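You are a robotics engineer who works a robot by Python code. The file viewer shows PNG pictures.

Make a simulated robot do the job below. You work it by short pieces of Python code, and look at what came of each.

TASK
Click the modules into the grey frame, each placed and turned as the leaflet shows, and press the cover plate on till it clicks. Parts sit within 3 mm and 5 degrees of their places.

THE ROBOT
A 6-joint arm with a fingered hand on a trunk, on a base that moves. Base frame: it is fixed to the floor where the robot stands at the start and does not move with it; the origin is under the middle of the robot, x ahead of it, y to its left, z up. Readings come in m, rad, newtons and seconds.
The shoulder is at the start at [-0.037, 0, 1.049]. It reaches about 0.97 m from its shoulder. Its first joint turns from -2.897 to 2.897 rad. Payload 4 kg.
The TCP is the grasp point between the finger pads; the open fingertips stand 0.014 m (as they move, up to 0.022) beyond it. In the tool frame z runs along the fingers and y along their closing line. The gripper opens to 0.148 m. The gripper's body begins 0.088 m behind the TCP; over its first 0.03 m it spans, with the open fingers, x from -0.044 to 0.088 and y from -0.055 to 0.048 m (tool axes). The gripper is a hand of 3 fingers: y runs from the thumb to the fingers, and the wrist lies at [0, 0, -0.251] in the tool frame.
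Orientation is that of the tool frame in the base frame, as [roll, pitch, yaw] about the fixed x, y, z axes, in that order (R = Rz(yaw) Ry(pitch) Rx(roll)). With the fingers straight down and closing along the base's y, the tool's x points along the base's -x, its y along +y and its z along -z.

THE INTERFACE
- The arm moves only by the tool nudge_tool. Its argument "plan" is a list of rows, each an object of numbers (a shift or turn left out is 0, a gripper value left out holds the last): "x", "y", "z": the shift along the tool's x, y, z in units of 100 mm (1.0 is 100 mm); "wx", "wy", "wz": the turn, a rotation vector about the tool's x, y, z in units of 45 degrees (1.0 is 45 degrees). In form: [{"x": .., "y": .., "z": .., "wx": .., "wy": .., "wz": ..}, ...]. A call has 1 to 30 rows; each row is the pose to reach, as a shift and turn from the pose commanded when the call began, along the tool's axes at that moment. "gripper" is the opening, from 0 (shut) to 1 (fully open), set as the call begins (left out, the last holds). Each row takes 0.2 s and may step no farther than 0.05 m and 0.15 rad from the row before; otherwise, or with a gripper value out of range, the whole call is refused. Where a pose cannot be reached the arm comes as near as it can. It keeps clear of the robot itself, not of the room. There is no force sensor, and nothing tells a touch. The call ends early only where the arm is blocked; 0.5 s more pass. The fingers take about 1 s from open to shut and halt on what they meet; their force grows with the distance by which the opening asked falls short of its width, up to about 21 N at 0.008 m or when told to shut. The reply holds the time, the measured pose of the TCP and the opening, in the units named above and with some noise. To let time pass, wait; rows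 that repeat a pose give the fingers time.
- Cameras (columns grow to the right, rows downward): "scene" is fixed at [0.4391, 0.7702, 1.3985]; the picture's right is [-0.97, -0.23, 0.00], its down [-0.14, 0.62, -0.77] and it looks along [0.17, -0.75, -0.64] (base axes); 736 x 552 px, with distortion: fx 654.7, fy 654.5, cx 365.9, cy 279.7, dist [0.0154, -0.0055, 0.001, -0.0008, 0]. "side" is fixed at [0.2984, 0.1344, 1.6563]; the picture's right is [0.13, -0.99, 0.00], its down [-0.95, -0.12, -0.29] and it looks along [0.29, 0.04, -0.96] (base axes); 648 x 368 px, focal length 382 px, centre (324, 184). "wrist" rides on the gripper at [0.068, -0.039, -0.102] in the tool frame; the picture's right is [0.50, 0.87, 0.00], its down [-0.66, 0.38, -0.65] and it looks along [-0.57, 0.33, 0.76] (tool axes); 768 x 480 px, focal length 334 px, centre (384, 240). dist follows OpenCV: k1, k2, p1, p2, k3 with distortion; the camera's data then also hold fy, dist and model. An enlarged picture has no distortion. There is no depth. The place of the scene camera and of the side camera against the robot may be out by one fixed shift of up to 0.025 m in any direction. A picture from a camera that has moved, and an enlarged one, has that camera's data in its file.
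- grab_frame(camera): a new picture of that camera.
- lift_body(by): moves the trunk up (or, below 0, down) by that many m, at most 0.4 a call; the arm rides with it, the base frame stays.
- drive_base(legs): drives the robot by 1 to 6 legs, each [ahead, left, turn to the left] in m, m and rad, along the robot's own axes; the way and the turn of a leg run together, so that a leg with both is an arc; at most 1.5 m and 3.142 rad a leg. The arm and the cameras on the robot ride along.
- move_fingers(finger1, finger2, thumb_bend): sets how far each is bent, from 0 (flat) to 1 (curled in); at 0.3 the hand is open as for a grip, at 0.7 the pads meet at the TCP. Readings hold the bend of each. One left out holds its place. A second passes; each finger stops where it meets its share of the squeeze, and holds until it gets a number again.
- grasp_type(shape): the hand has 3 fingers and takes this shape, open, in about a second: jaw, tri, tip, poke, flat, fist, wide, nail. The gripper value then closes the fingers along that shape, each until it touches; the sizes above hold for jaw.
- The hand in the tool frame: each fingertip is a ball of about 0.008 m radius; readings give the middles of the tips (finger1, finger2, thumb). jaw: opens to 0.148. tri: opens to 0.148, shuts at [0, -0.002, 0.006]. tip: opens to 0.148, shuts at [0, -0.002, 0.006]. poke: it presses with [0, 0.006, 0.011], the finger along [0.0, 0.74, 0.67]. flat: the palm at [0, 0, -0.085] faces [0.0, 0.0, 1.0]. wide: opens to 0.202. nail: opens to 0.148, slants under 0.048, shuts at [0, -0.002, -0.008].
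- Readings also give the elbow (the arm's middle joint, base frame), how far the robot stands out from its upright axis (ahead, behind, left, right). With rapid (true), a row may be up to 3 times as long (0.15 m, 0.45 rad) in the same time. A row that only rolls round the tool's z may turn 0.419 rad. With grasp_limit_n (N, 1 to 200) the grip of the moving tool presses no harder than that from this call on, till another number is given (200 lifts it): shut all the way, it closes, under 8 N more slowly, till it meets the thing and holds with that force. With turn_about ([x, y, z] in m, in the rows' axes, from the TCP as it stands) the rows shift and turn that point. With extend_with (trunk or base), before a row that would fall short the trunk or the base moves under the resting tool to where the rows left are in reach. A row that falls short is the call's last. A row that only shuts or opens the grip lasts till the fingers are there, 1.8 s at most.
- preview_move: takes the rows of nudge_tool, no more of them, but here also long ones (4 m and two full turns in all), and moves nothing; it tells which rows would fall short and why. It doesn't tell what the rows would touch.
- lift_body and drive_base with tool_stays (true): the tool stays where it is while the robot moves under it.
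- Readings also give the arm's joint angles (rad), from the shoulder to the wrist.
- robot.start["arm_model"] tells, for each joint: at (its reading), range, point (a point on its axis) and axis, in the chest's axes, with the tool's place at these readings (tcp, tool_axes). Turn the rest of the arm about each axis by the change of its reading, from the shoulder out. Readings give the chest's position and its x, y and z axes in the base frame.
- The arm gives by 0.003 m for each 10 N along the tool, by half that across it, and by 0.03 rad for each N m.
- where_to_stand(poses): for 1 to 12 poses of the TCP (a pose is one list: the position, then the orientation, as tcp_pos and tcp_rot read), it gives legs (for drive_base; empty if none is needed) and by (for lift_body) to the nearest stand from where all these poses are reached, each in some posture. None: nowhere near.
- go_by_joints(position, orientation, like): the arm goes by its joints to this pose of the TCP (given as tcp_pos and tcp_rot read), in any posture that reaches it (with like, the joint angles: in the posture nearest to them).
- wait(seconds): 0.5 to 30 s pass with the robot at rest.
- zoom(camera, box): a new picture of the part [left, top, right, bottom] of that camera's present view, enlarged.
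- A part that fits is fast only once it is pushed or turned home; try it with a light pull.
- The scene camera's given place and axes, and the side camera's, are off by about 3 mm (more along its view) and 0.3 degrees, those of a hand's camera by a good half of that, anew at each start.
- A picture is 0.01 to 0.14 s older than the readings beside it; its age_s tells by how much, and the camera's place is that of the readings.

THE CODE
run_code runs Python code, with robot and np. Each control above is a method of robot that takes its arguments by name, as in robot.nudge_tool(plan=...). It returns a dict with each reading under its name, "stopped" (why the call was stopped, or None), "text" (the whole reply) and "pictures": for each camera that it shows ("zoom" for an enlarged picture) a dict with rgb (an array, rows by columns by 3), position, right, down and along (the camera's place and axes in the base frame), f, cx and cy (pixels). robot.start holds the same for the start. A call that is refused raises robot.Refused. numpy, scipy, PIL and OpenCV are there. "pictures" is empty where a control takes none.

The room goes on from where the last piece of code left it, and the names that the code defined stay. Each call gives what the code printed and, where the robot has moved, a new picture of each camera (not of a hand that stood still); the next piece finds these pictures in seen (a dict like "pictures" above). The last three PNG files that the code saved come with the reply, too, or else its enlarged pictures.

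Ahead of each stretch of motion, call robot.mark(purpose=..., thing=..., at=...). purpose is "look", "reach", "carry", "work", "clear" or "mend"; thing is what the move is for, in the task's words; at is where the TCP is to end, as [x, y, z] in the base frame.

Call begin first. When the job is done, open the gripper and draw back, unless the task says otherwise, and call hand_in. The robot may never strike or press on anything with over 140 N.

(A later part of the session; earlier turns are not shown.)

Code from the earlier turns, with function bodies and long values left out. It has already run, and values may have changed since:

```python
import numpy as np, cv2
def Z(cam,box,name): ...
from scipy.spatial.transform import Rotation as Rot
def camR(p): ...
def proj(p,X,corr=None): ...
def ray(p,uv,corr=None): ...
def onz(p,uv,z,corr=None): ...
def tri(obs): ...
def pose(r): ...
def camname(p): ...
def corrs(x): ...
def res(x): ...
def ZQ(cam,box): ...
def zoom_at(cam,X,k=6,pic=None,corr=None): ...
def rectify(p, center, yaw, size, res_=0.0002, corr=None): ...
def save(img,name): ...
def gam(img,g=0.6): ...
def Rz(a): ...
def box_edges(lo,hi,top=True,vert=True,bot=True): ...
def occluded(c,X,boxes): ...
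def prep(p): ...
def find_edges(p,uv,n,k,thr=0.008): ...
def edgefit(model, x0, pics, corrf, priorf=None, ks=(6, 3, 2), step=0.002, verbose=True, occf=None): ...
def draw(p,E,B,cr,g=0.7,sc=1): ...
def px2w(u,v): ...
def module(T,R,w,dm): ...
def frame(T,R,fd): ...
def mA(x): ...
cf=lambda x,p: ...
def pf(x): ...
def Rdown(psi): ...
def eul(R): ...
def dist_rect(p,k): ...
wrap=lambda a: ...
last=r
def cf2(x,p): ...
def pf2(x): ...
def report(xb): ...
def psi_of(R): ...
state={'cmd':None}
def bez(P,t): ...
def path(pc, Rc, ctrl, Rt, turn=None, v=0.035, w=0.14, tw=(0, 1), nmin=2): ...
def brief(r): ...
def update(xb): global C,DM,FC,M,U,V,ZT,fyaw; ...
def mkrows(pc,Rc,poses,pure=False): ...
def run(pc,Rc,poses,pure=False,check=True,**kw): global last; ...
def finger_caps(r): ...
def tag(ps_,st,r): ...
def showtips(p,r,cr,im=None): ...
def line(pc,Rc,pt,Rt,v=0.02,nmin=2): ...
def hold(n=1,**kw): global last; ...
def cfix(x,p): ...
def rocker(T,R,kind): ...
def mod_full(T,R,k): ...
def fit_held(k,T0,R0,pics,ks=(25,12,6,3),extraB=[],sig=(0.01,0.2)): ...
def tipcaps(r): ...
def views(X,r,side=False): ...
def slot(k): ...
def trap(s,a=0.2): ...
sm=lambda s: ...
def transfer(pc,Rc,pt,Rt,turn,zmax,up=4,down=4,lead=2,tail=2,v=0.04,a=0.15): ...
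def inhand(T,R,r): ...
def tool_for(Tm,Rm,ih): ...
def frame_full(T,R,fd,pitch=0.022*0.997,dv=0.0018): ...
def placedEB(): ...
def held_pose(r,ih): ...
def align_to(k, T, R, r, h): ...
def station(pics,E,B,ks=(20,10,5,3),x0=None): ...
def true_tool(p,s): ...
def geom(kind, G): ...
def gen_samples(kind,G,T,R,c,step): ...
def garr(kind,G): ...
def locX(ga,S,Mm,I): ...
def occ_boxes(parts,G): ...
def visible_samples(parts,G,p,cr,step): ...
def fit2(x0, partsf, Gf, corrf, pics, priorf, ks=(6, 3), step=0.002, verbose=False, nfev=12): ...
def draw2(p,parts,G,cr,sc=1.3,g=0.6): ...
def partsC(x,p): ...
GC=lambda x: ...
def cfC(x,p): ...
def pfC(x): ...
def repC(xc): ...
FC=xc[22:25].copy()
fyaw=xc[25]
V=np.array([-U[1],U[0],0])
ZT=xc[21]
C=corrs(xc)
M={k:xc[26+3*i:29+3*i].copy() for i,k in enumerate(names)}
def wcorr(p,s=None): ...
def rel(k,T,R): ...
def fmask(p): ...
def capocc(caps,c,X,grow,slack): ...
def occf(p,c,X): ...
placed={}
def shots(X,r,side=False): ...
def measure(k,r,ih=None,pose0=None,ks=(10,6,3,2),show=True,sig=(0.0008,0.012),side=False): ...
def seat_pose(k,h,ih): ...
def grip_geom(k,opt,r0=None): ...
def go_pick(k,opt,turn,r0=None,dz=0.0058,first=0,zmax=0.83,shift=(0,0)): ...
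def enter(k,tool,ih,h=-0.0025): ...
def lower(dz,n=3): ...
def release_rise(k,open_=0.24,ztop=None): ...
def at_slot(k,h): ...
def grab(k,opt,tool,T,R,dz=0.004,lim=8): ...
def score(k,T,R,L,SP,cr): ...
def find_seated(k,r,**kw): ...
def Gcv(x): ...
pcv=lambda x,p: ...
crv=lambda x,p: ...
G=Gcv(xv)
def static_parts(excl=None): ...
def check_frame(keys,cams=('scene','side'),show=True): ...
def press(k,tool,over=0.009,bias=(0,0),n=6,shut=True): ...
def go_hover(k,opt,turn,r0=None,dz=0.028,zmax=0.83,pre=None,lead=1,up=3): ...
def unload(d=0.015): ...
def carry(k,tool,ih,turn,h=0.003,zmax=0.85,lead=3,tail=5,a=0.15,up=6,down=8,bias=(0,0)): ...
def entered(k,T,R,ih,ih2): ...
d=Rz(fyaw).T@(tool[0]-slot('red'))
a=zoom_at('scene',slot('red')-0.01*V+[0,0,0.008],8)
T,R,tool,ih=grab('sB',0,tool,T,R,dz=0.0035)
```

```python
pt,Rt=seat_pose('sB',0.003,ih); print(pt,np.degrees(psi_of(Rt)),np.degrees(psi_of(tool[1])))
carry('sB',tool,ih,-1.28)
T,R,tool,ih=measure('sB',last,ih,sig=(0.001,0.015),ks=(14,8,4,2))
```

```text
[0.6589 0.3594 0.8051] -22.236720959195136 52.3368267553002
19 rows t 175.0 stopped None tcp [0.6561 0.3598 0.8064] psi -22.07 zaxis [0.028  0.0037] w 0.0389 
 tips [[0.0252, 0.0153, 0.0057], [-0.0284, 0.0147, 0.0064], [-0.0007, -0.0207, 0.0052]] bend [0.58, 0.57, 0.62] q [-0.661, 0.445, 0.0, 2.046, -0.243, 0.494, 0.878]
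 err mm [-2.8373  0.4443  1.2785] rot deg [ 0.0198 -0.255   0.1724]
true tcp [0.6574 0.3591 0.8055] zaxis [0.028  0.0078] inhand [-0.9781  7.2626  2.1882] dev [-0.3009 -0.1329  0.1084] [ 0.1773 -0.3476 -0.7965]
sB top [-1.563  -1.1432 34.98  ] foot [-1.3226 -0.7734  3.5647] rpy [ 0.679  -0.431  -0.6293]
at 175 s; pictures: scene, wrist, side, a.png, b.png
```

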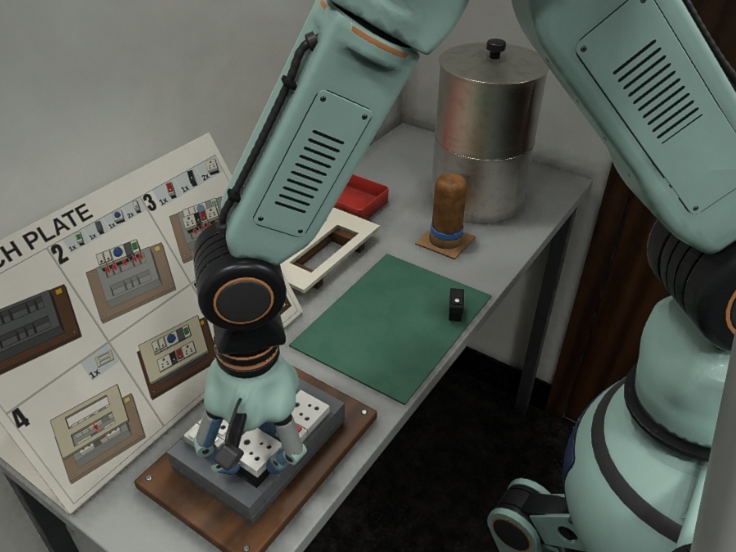

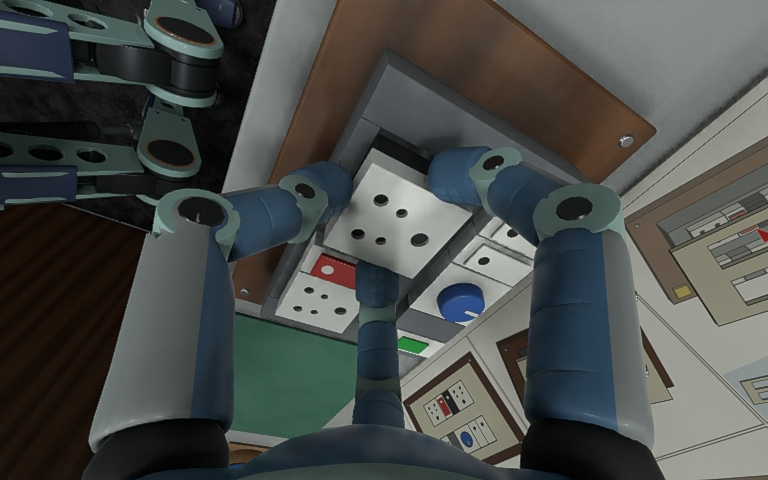

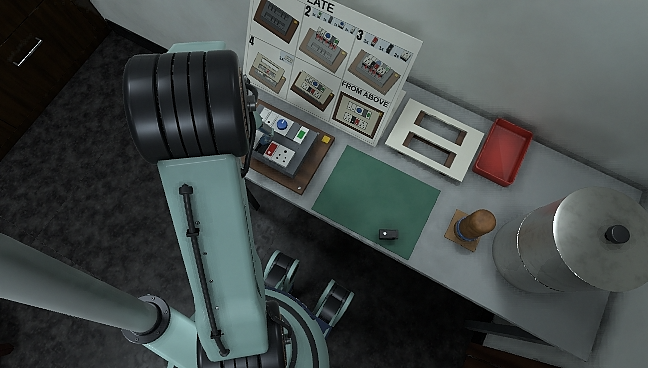

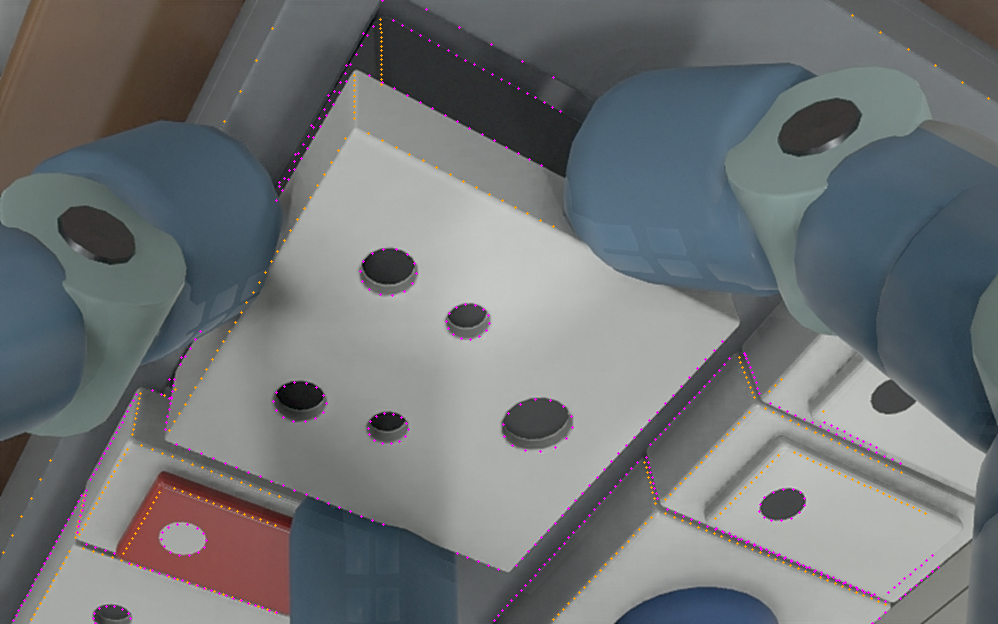

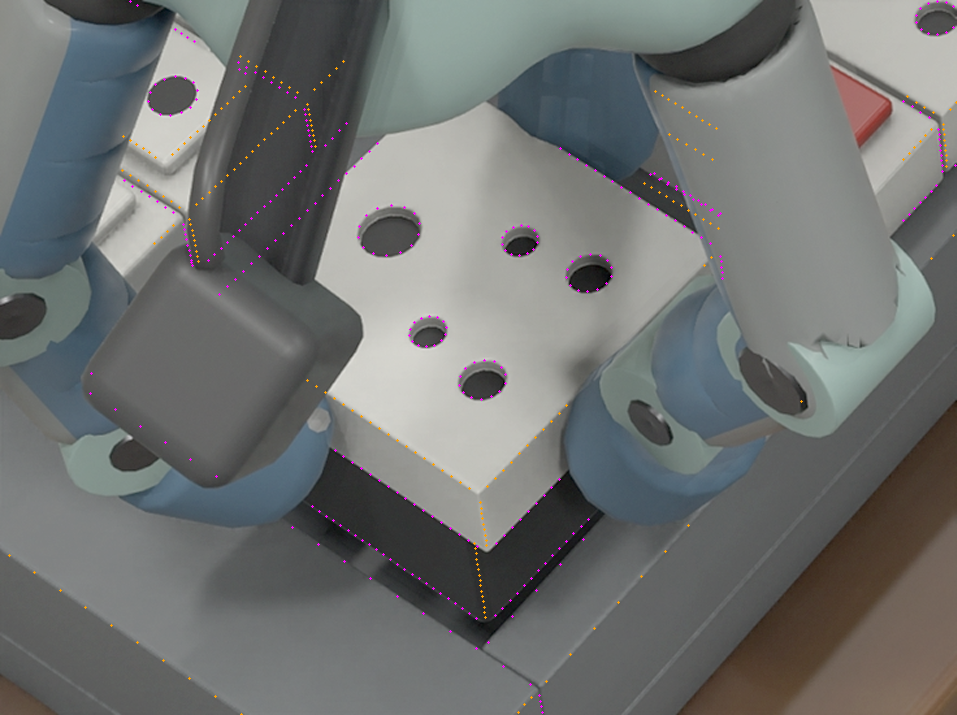

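```python
k='sB'
enter(k,tool,ih,h=-0.004)
T,R,tool,ih2=measure(k,last,ih,sig=(0.0004,0.008),ks=(8,4,2)); print(entered(k,T,R,ih,ih2))
```

```text
4 rows t 176.0 stopped None tcp [0.6583 0.3589 0.7988] psi -21.65 zaxis [ 0.0204 -0.007 ] w 0.04 
 tips [[0.0276, 0.0137, 0.0052], [-0.0283, 0.0153, 0.005], [-0.0007, -0.0207, 0.0052]] bend [0.58, 0.58, 0.62] q [-0.661, 0.466, 0.0, 2.032, -0.258, 0.497, 0.885]
 err mm [-0.9504 -0.6616  0.7787] rot deg [-0.3883 -0.2199 -0.2203]
true tcp [0.6592 0.3588 0.7985] zaxis [ 0.0203 -0.0041] inhand [-0.2178  6.7981  1.8212] dev [-0.1507  0.9679  0.3195] [-0.9796 -0.3211  1.0739]
sB top [-0.2569  0.0343 28.2607] foot [ 0.2481 -0.4402 -3.1501] rpy [-0.8799 -0.9071  0.9196]
False
at 176 s; pictures: scene, wrist, side, a.png, b.png
```

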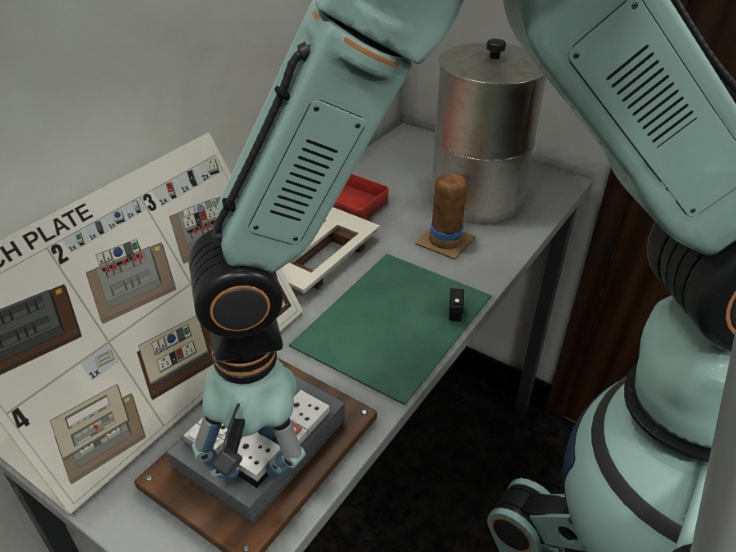

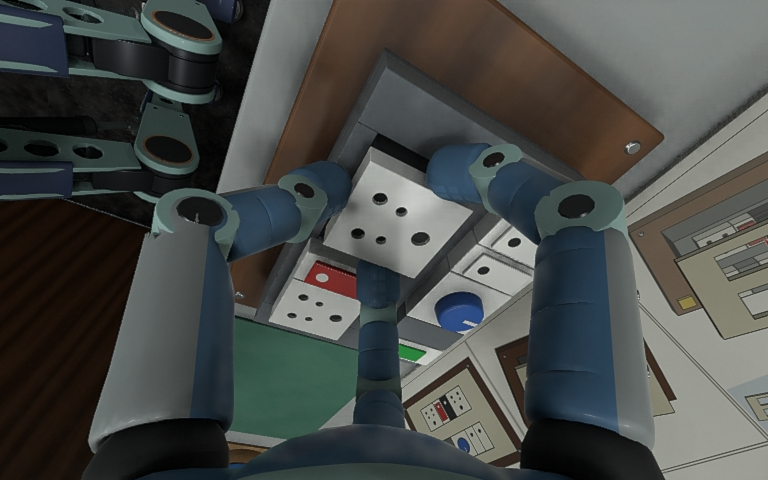

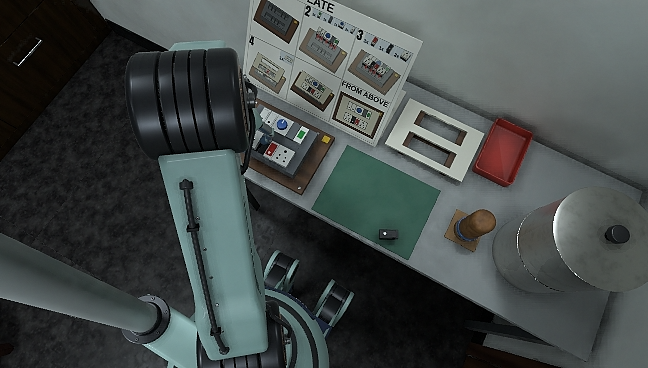

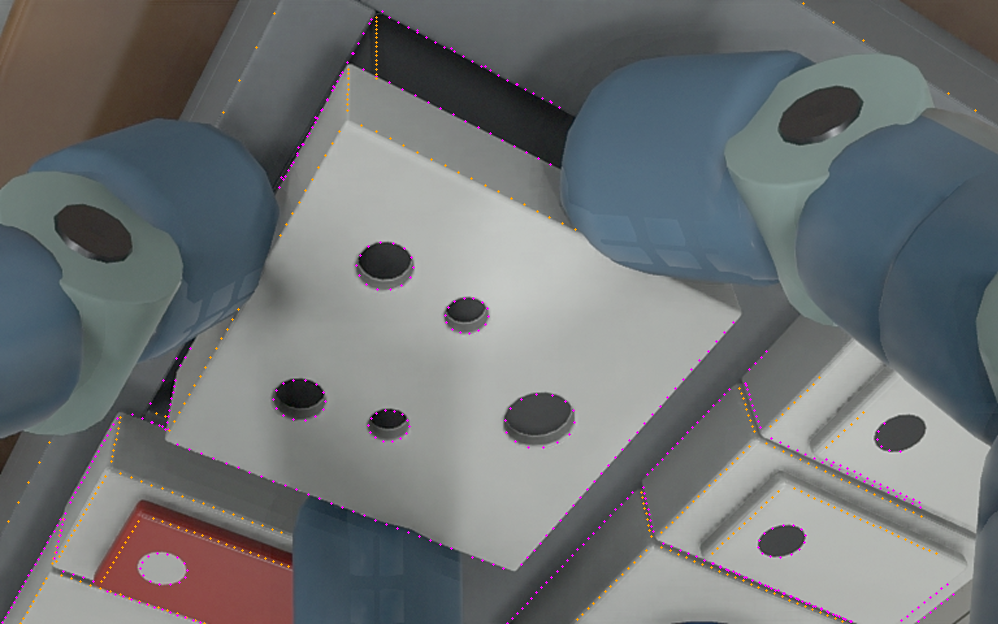

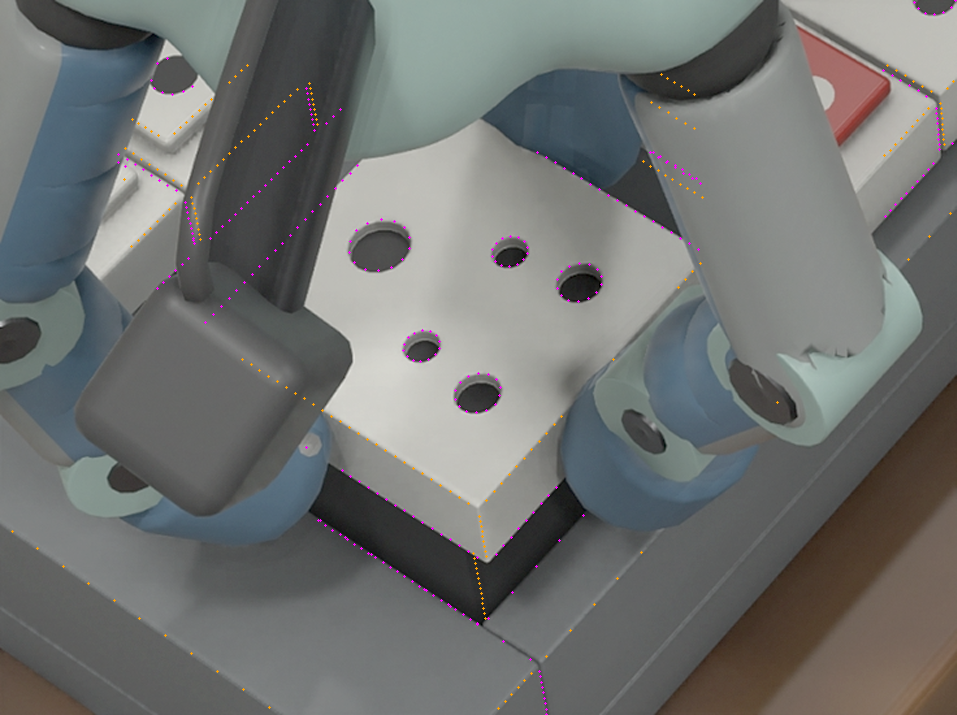

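```python
ih=ih2
pt,Rt=seat_pose(k,-0.012,ih); pc,Rc=tool
print(pt-pc, np.degrees(Rot.from_matrix(Rt@Rc.T).as_rotvec()))
ps=[(pc+(pt-pc)*a,Rot.from_rotvec(Rot.from_matrix(Rt@Rc.T).as_rotvec()*min(1,1.5*a)).as_matrix()@Rc) for a in (0.3,0.65,1)]
run(pc,Rc,ps)
T,R,tool,ih2=measure(k,last,ih,sig=(0.0004,0.008),ks=(8,4,2)); print(entered(k,T,R,ih,ih2))
```

```text
[ 0.0003 -0.0001 -0.0087] [ 1.1458  0.5331 -0.9126]
3 rows t 176.9 stopped None tcp [0.6575 0.3583 0.7897] psi -22.63 zaxis [0.0172 0.0112] w 0.04 
 tips [[0.0272, 0.0143, 0.0044], [-0.0276, 0.0134, 0.0055], [-0.0007, -0.0207, 0.0052]] bend [0.59, 0.58, 0.62] q [-0.649, 0.489, 0.0, 2.028, -0.225, 0.473, 0.864]
 err mm [-1.9726 -0.4739 -0.0366] rot deg [-0.253  -0.3503 -0.1094]
true tcp [0.6597 0.3591 0.7888] zaxis [0.015  0.0131] inhand [-0.6811  6.7842  1.6624] dev [-0.2088 -0.3448  0.0718] [ 0.3673 -0.525  -0.3135]
sB top [ 0.0973 -0.0924 18.6146] foot [  0.4044   0.1958 -12.801 ] rpy [ 0.5295 -0.5563 -0.3969]
True
at 177 s; pictures: scene, wrist, side, a.png, b.png
```

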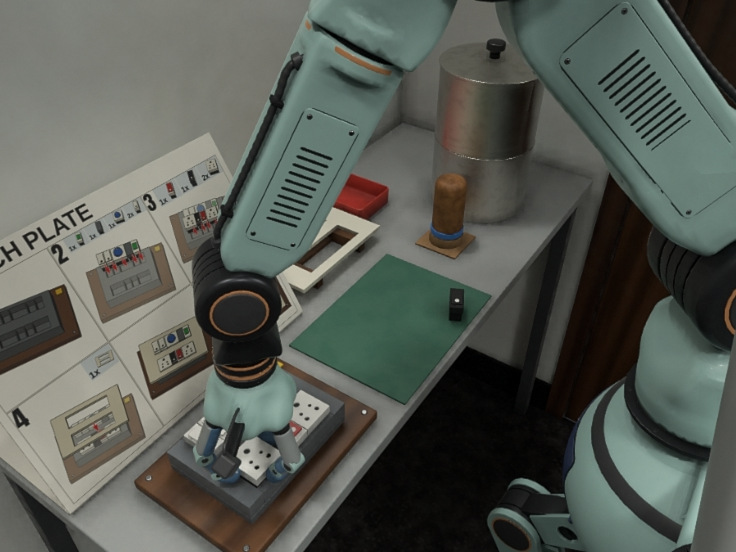

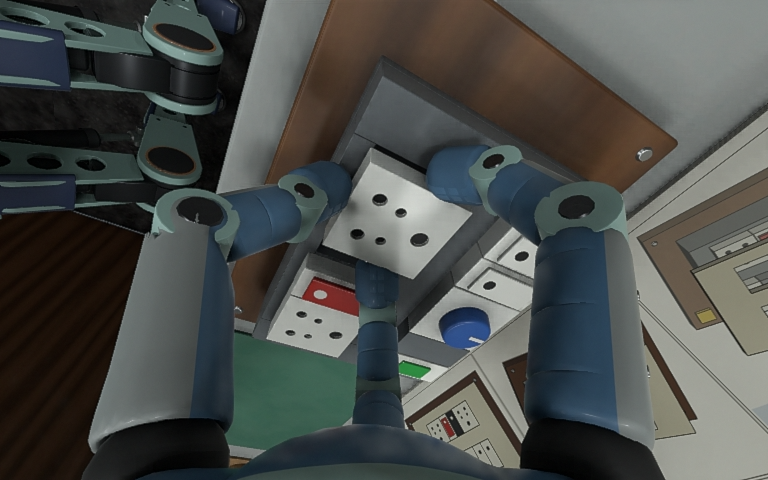

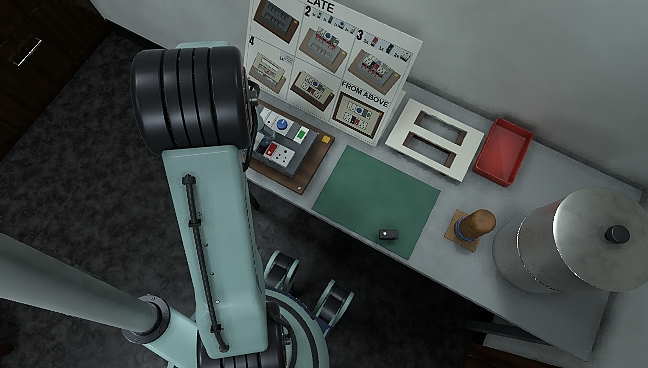

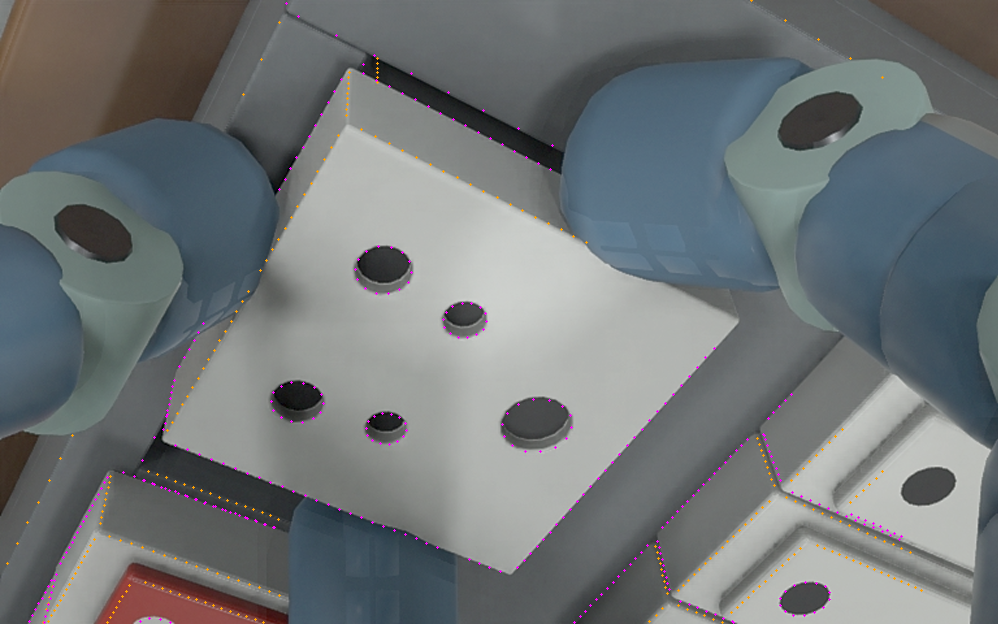

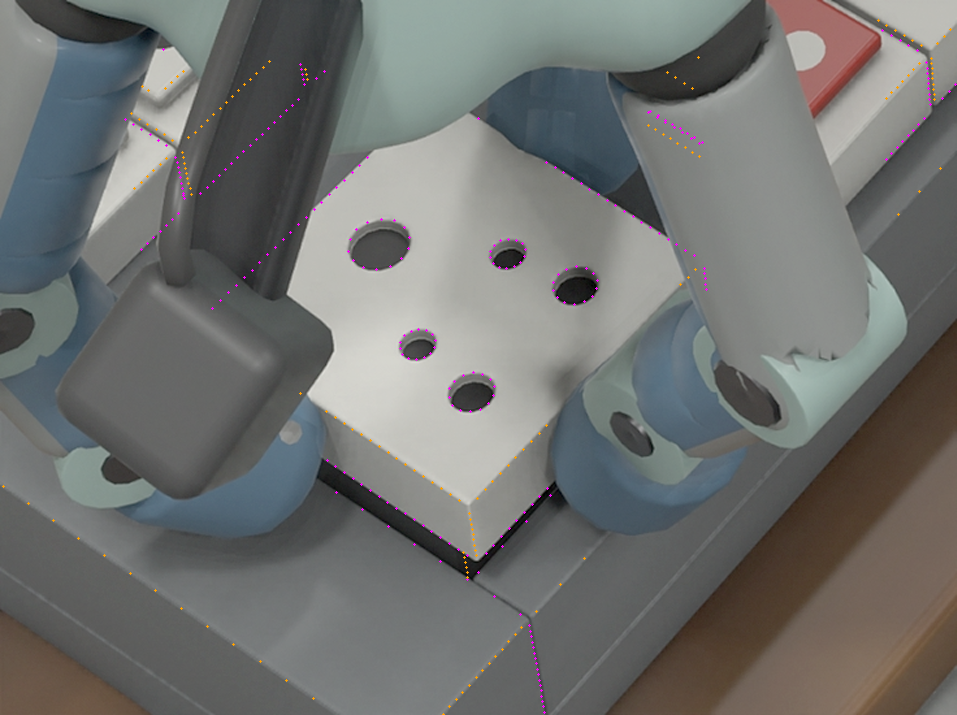

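```python
state['cmd']=tool
release_rise(k,open_=0.36,ztop=FC[2]+0.0186)
T,R,tool,_=find_seated(k,last)
```

```text
5 rows t 179.0 stopped None tcp [0.6637 0.3566 0.8087] psi -22.56 zaxis [0.0001 0.0043] w 0.0518 
 tips [[0.0308, 0.0173, 0.0055], [-0.0302, 0.0173, 0.0057], [-0.0002, -0.0338, 0.0064]] bend [0.56, 0.56, 0.56] q [-0.644, 0.457, 0.0, 1.995, -0.194, 0.552, 0.824]
 err mm [-1.989   0.6028  0.0779] rot deg [ 0.2467 -0.0038  0.0378]
best h 0.013799999999999998 [0.49 0.78 0.9  0.66 0.32 0.15 0.17 0.11 0.12 0.1  0.11 0.12 0.16 0.24 0.24 0.23 0.11 0.21 0.21 0.17 0.13]
true tcp [0.6658 0.3559 0.8091] zaxis [-0.0016  0.0107] inhand [-0.3094 -0.1032 27.0894] dev [-0.0997 -0.0764 -0.349 ] [-0.4526 -0.182  -0.3527]
sB top [-0.0649 -0.1075 13.451 ] foot [  0.1179  -0.3027 -17.9663] rpy [-0.354  -0.3356 -0.3517]
at 179 s; pictures: scene, wrist, side, a.png, b.png
```

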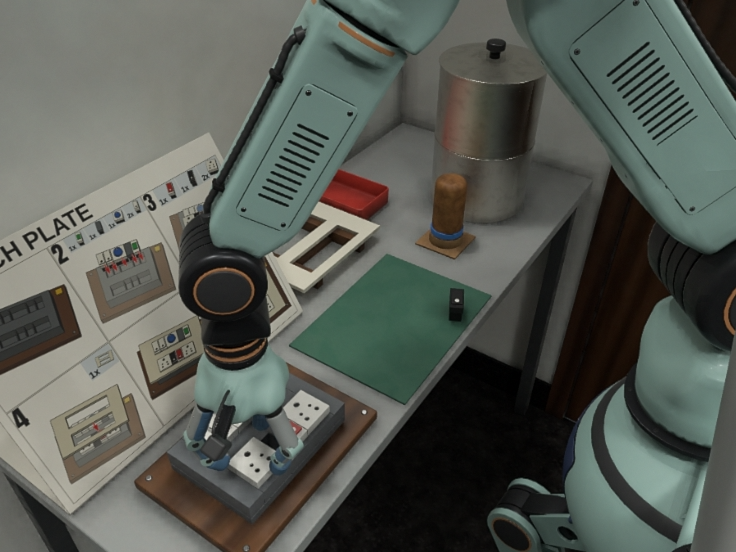

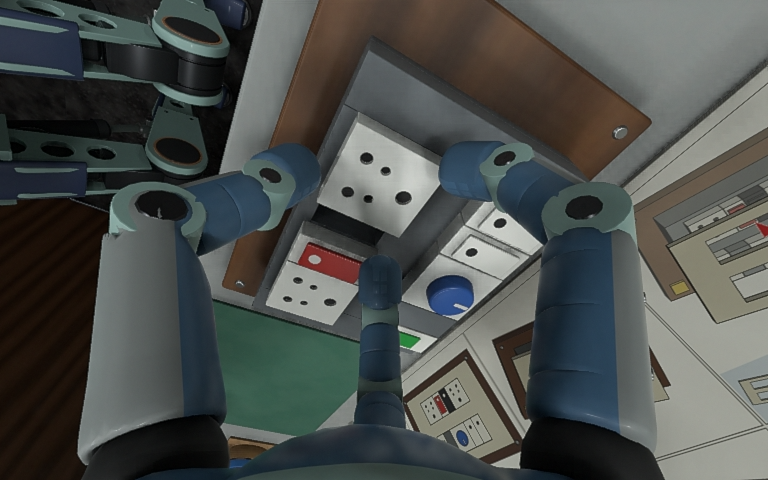

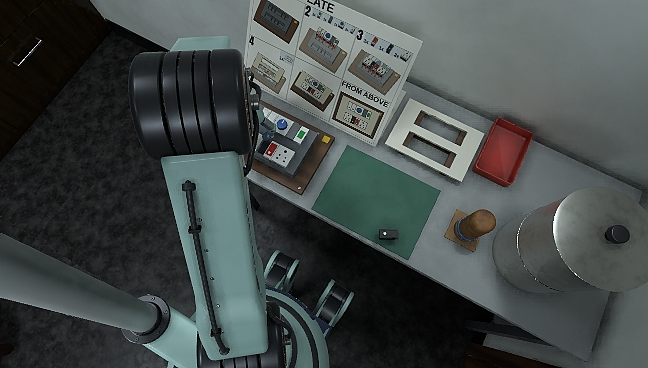

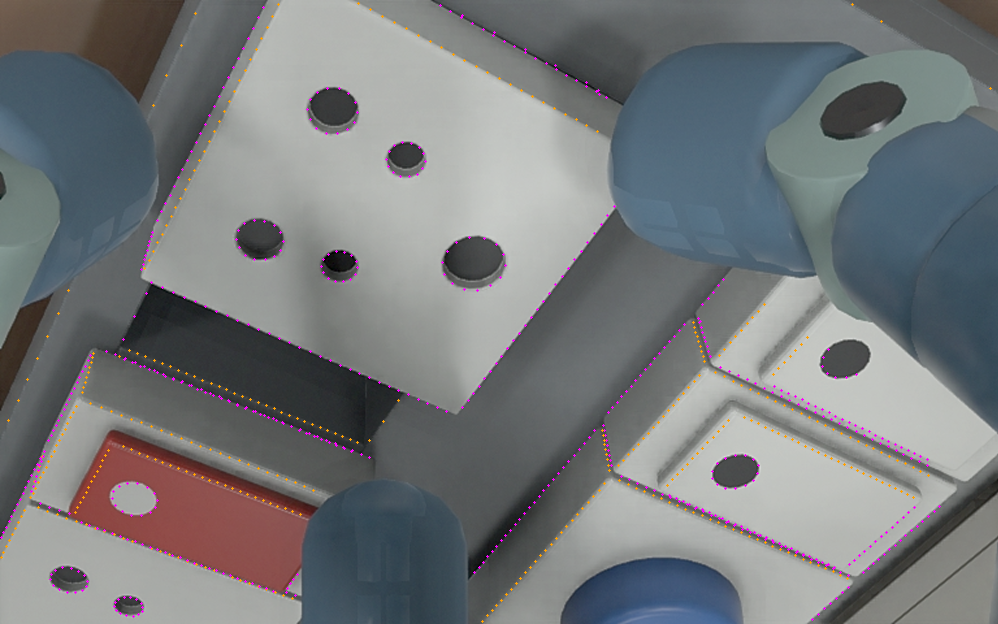

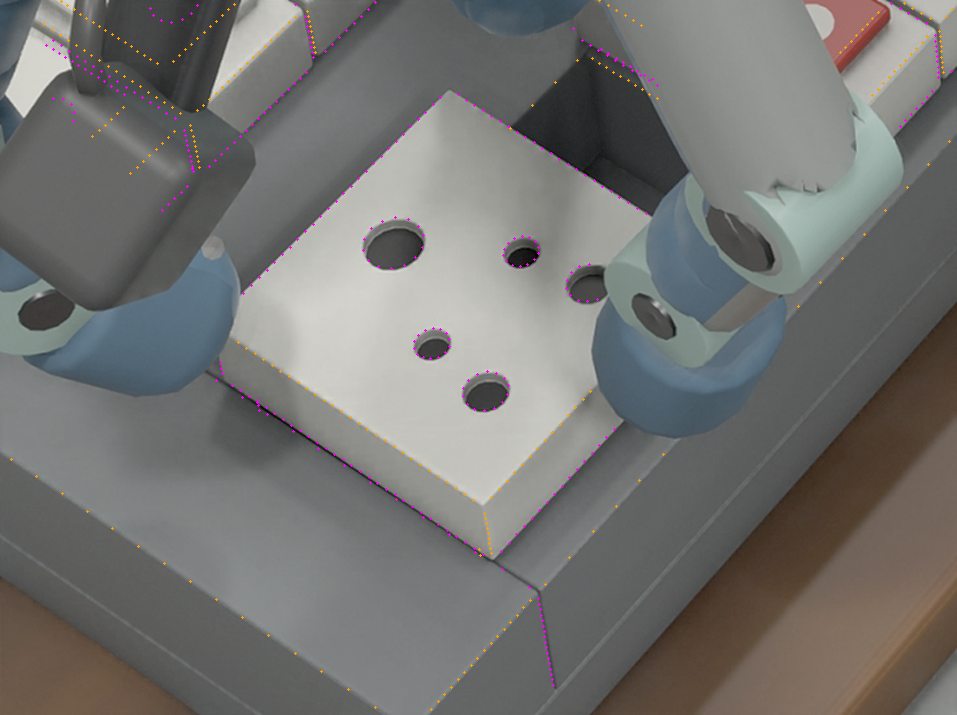

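```python
T,R,tool,_=press(k,tool,over=0.009,n=6)
```

```text
t 181.1 stopped None tcp [0.6638 0.3566 0.8088] psi -22.56 zaxis [0.0001 0.0043] w 0.0001 
 tips [[0.0073, 0.0037, 0.0072], [-0.0073, 0.0039, 0.007], [-0.0003, -0.0056, 0.0067]] bend [0.69, 0.69, 0.7] q [-0.644, 0.457, 0.0, 1.995, -0.194, 0.552, 0.824]
7 rows t 183.1 stopped None tcp [0.6644 0.3573 0.7973] psi -22.79 zaxis [ 0.0001 -0.0065] w 0.0001 
 tips [[0.0056, 0.0042, 0.0062], [-0.0048, 0.0043, 0.0055], [0.0, -0.0036, 0.0057]] bend [0.7, 0.71, 0.7] q [-0.649, 0.489, 0.0, 1.988, -0.23, 0.534, 0.866]
 err mm [-1.289   1.3028  9.5144] rot deg [-0.3745 -0.0044 -0.1816]
true tcp [0.6657 0.356  0.7976] zaxis [-0.0012 -0.0028] inhand [ 0.0967 -0.1821 16.535 ] dev [-0.1276  0.1473  0.8129] [-0.1463 -0.1676 -0.4494]
sB top [-0.1725  0.0906 12.5764] foot [ -0.0578   0.049  -18.8418] rpy [-0.0743 -0.2097 -0.4493]
at 183 s; pictures: scene, wrist, side, a.png, b.png
```

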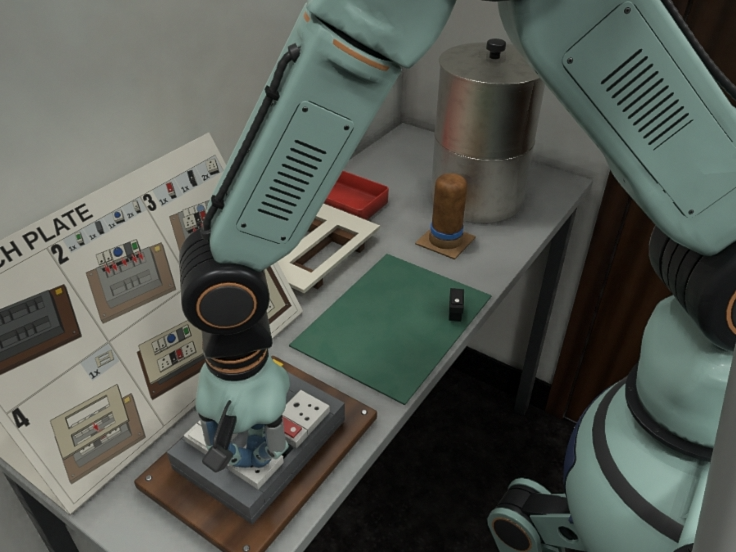

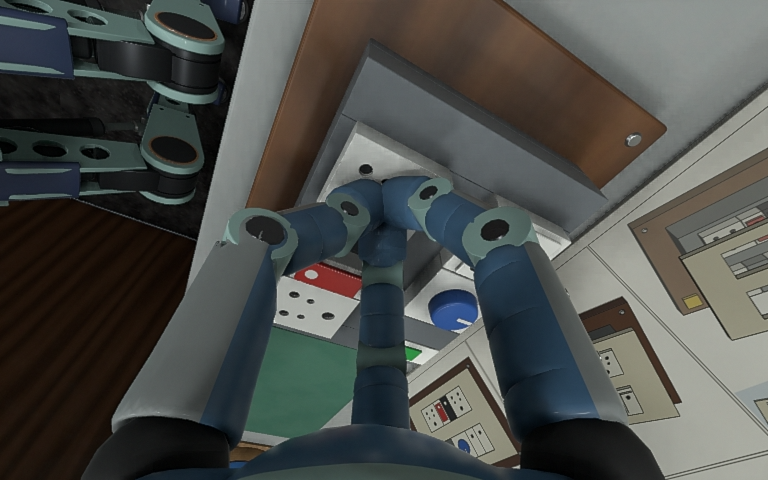

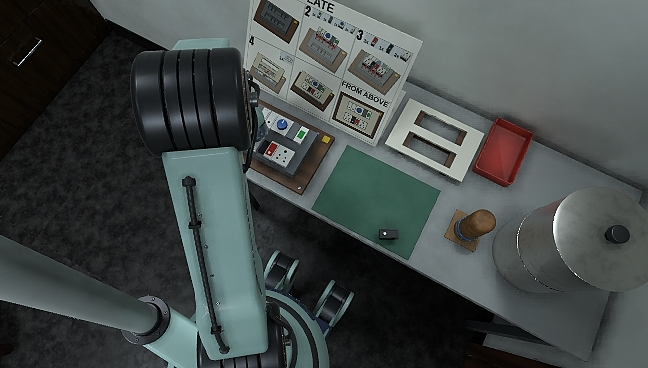

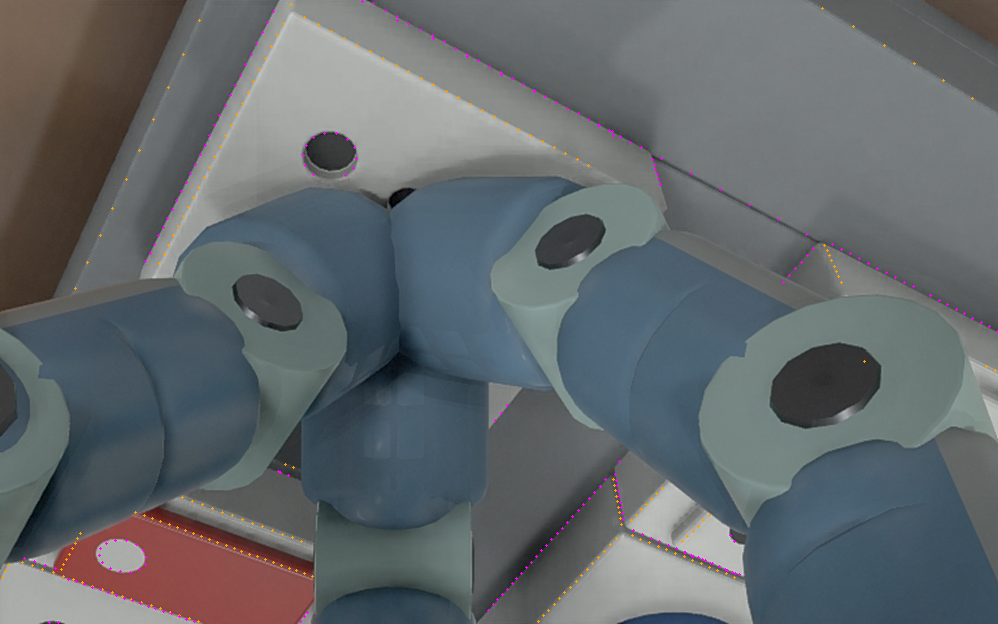

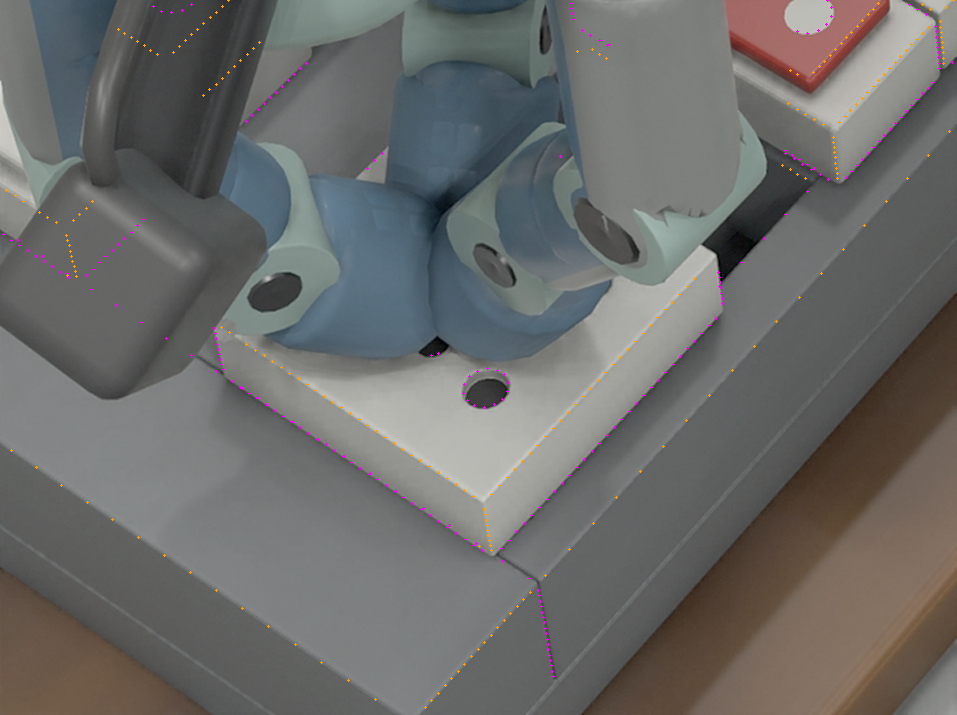

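```python
for i in range(3):
    T,R,tool,_=measure(k,last,pose0=at_slot(k,G['hh']),sig=(0.001,0.015),ks=(10,6,3,2),show=False)
L=state['L']
print([ (camname(p),p['rgb'].shape) for p in L])
save(L[4]['rgb'],'a'); save(L[1]['rgb'],'b')
print(placed.keys())
```

```text
true tcp [0.6657 0.356  0.7977] zaxis [-0.0013 -0.0026] inhand [ 0.0912 -0.1807 16.5521] dev [-0.1175  0.1435  0.8127] [-0.1379 -0.1655 -0.4521]
sB top [-0.1617  0.0908 12.5762] foot [ -0.0498   0.053  -18.842 ] rpy [-0.0673 -0.2046 -0.452 ]
true tcp [0.6657 0.356  0.7976] zaxis [-0.0011 -0.0026] inhand [ 0.0965 -0.1791 16.5378] dev [-0.1287  0.1514  0.821 ] [-0.1581 -0.1509 -0.4523]
sB top [-0.175   0.0941 12.5845] foot [ -0.0665   0.0431 -18.8337] rpy [-0.0914 -0.1985 -0.4522]
true tcp [0.6657 0.356  0.7976] zaxis [-0.0014 -0.0028] inhand [ 0.0885 -0.1829 16.5488] dev [-0.1216  0.1331  0.7946] [-0.1325 -0.1677 -0.4455]
sB top [-0.1618  0.0796 12.5581] foot [ -0.0498   0.045  -18.8601] rpy [-0.0615 -0.2047 -0.4454]
[('wrist', (480, 768, 3)), ('wrist', (480, 768, 3)), ('wrist', (480, 768, 3)), ('wrist', (480, 768, 3)), ('scene', (550, 736, 3)), ('scene', (550, 736, 3))]
dict_keys(['wA', 'gry', 'dim', 'grn', 'wB', 'sA', 'red'])
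at 183 s; pictures: a.png, b.png
```

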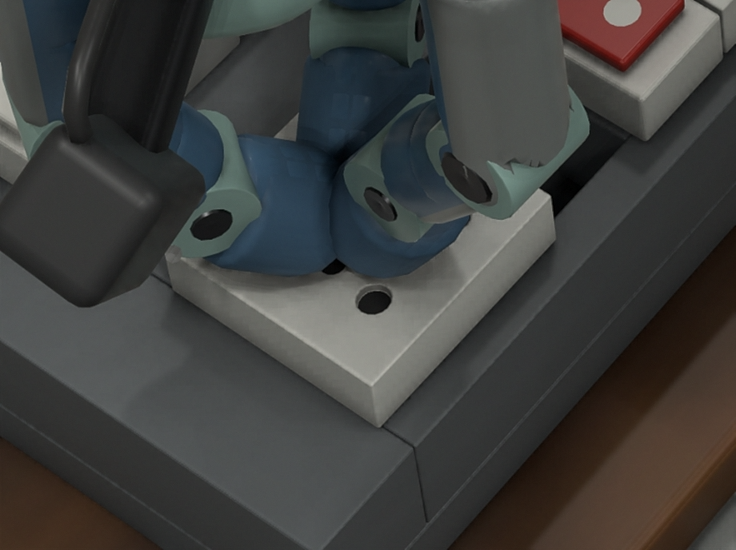

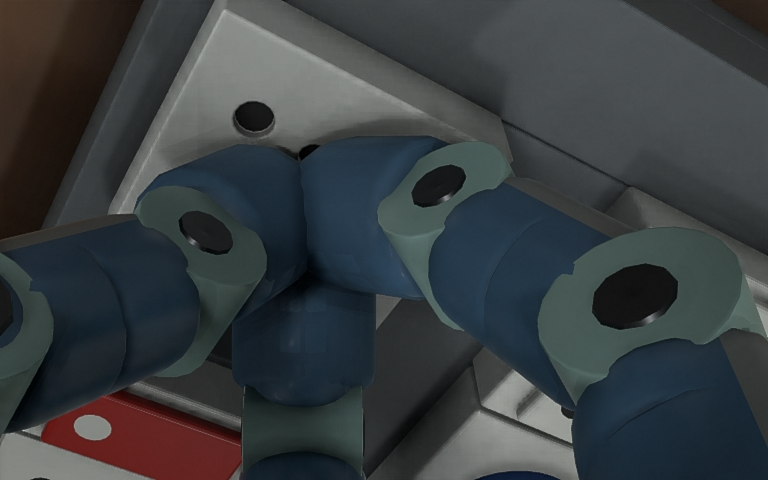

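```python
La=state['L']
lower(0.004,2)
T,R,tool,_=measure(k,last,pose0=at_slot(k,G['hh']),sig=(0.001,0.015),ks=(10,6,3,2))
Lb=state['L']
d=np.abs(La[4]['rgb'].astype(int)-Lb[4]['rgb'].astype(int)).sum(2)
print(La[4]['cx'],La[4]['cy'],Lb[4]['cx'],Lb[4]['cy'])
save(np.clip(d*4,0,255).astype(np.uint8)[...,None].repeat(3,2),'c')
```

```text
2 rows t 183.6 stopped None tcp [0.6645 0.3573 0.7972] psi -22.79 zaxis [ 0.0001 -0.0065] w 0.0001 
 tips [[0.0056, 0.0042, 0.0062], [-0.0048, 0.0043, 0.0055], [0.0, -0.0036, 0.0057]] bend [0.7, 0.71, 0.7] q [-0.649, 0.49, 0.0, 1.986, -0.229, 0.538, 0.864]
 err mm [-1.189   1.3028 13.4144] rot deg [-0.3745 -0.0044 -0.1816]
true tcp [0.6658 0.356  0.7975] zaxis [-0.0019 -0.0024] inhand [ 0.0571 -0.1953 16.4783] dev [-0.0959  0.1173  0.7549] [-0.1865 -0.1032 -0.4793]
sB top [-0.132   0.0742 12.5184] foot [ -0.0424  -0.0008 -18.8998] rpy [-0.1354 -0.1647 -0.4791]
1130.4 -1034.6 1130.4 -1034.6
at 184 s; pictures: scene, wrist, side, a.png, b.png, c.png
```

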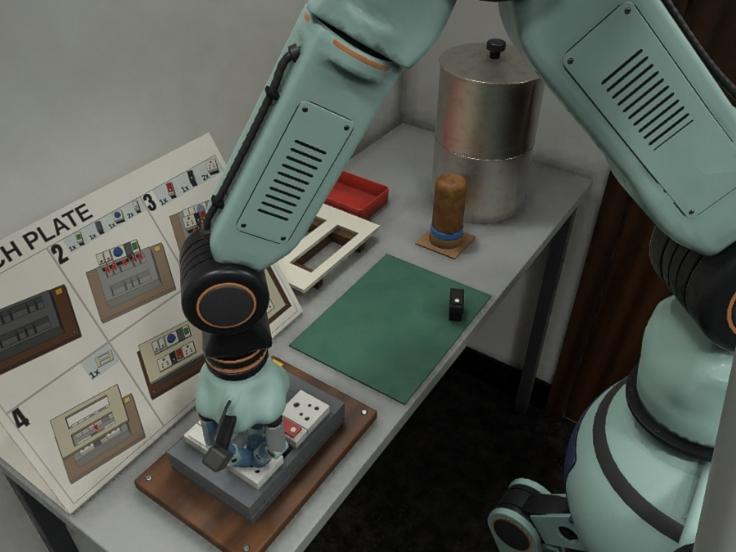

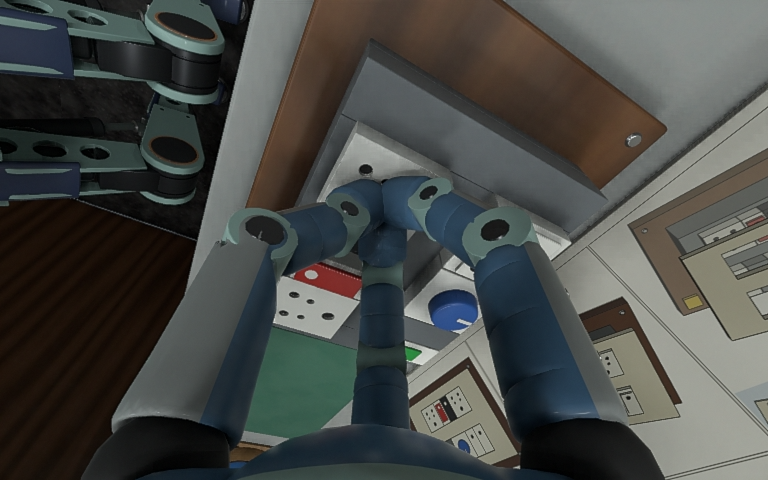

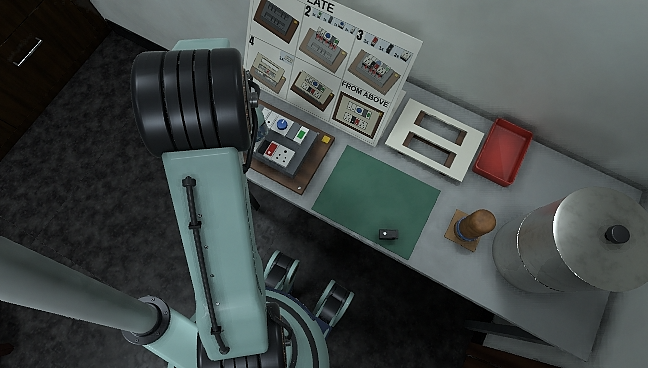

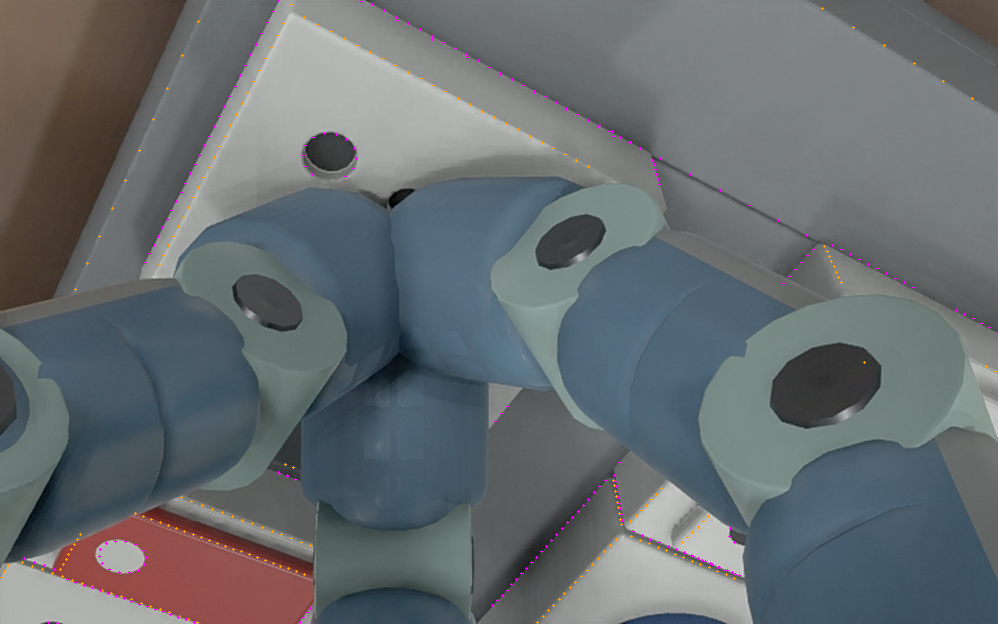

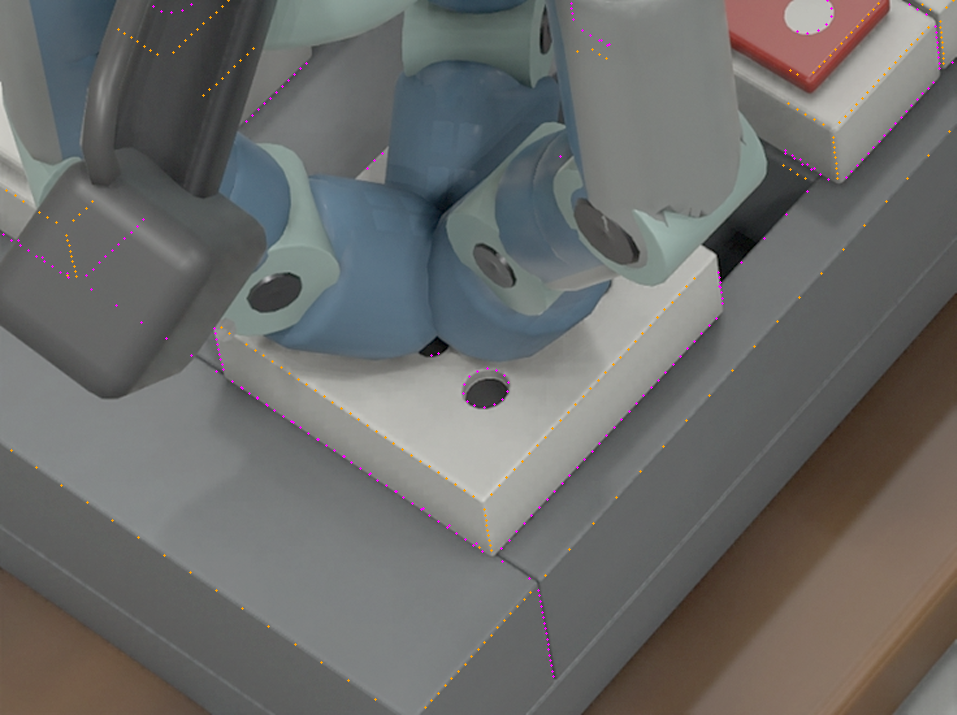

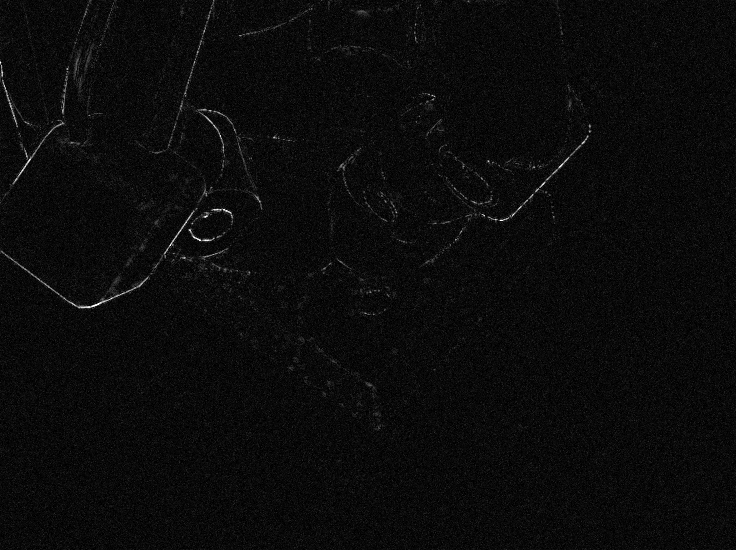

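```python
placed['sB']=at_slot('sB',G['hh']+0.0002)
unload(0.019)
print(grip_geom('blk',0)); k='blk'
go_hover(k,0,-1.1)
T,R,tool,ih=measure(k,last,pose0=(np.r_[M[k][:2],ZT],Rz(M[k][2])))
x=check_frame(list(placed.keys()))
```

```text
1 rows t 184.3 stopped None tcp [0.6654 0.3558 0.8038] psi -22.56 zaxis [-0.004  -0.0081] w 0.0001 
 tips [[0.0056, 0.0042, 0.0062], [-0.0048, 0.0043, 0.0055], [0.0, -0.0036, 0.0057]] bend [0.7, 0.7, 0.7] q [-0.651, 0.475, 0.0, 1.988, -0.223, 0.552, 0.857]
 err mm [-0.289  -0.1972  1.0144] rot deg [-0.4631  0.2294  0.047 ]
(np.float64(-1.4728881708709414), array([0.4778, 0.0046]), 0.222972972972973, {})
{} 0.222972972972973
16 rows t 187.8 stopped None tcp [0.4764 0.0036 0.7851] psi -84.44 zaxis [-0.0031 -0.0089] w 0.032 
 tips [[0.0208, 0.0124, 0.0057], [-0.022, 0.0121, 0.0051], [0.0006, -0.0233, 0.0061]] bend [0.61, 0.62, 0.61] q [0.377, 0.332, 0.0, 2.374, 0.218, 0.272, 0.52]
 err mm [-1.3999 -1.0036  2.6347] rot deg [-0.5123  0.1802 -0.051 ]
Traceback (most recent call last):
  File "code94", line 5, in <module>
    T,R,tool,ih=measure(k,last,pose0=(np.r_[M[k][:2],ZT],Rz(M[k][2])))
                ~~~~~~~^^^^^^^^^^^^^^^^^^^^^^^^^^^^^^^^^^^^^^^^^^^^^^^
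  File "code31", line 33, in measure
    s0,_=fit2(np.zeros(6),lambda x,p:SP,lambda x:G,lambda x,p:wcorr(p,x),L[:1],lambda x:x/sg0,ks=(7,4,2))
         ~~~~^^^^^^^^^^^^^^^^^^^^^^^^^^^^^^^^^^^^^^^^^^^^^^^^^^^^^^^^^^^^^^^^^^^^^^^^^^^^^^^^^^^^^^^^^^^^
  File "code29", line 102, in fit2
    Wt=np.concatenate([o[6] for _,O,_,_ in obs for o in O])
ValueError: need at least one array to concatenate
at 188 s; pictures: scene, wrist, side, 775_zoom.png, 776_zoom.png, 777_zoom.png
```

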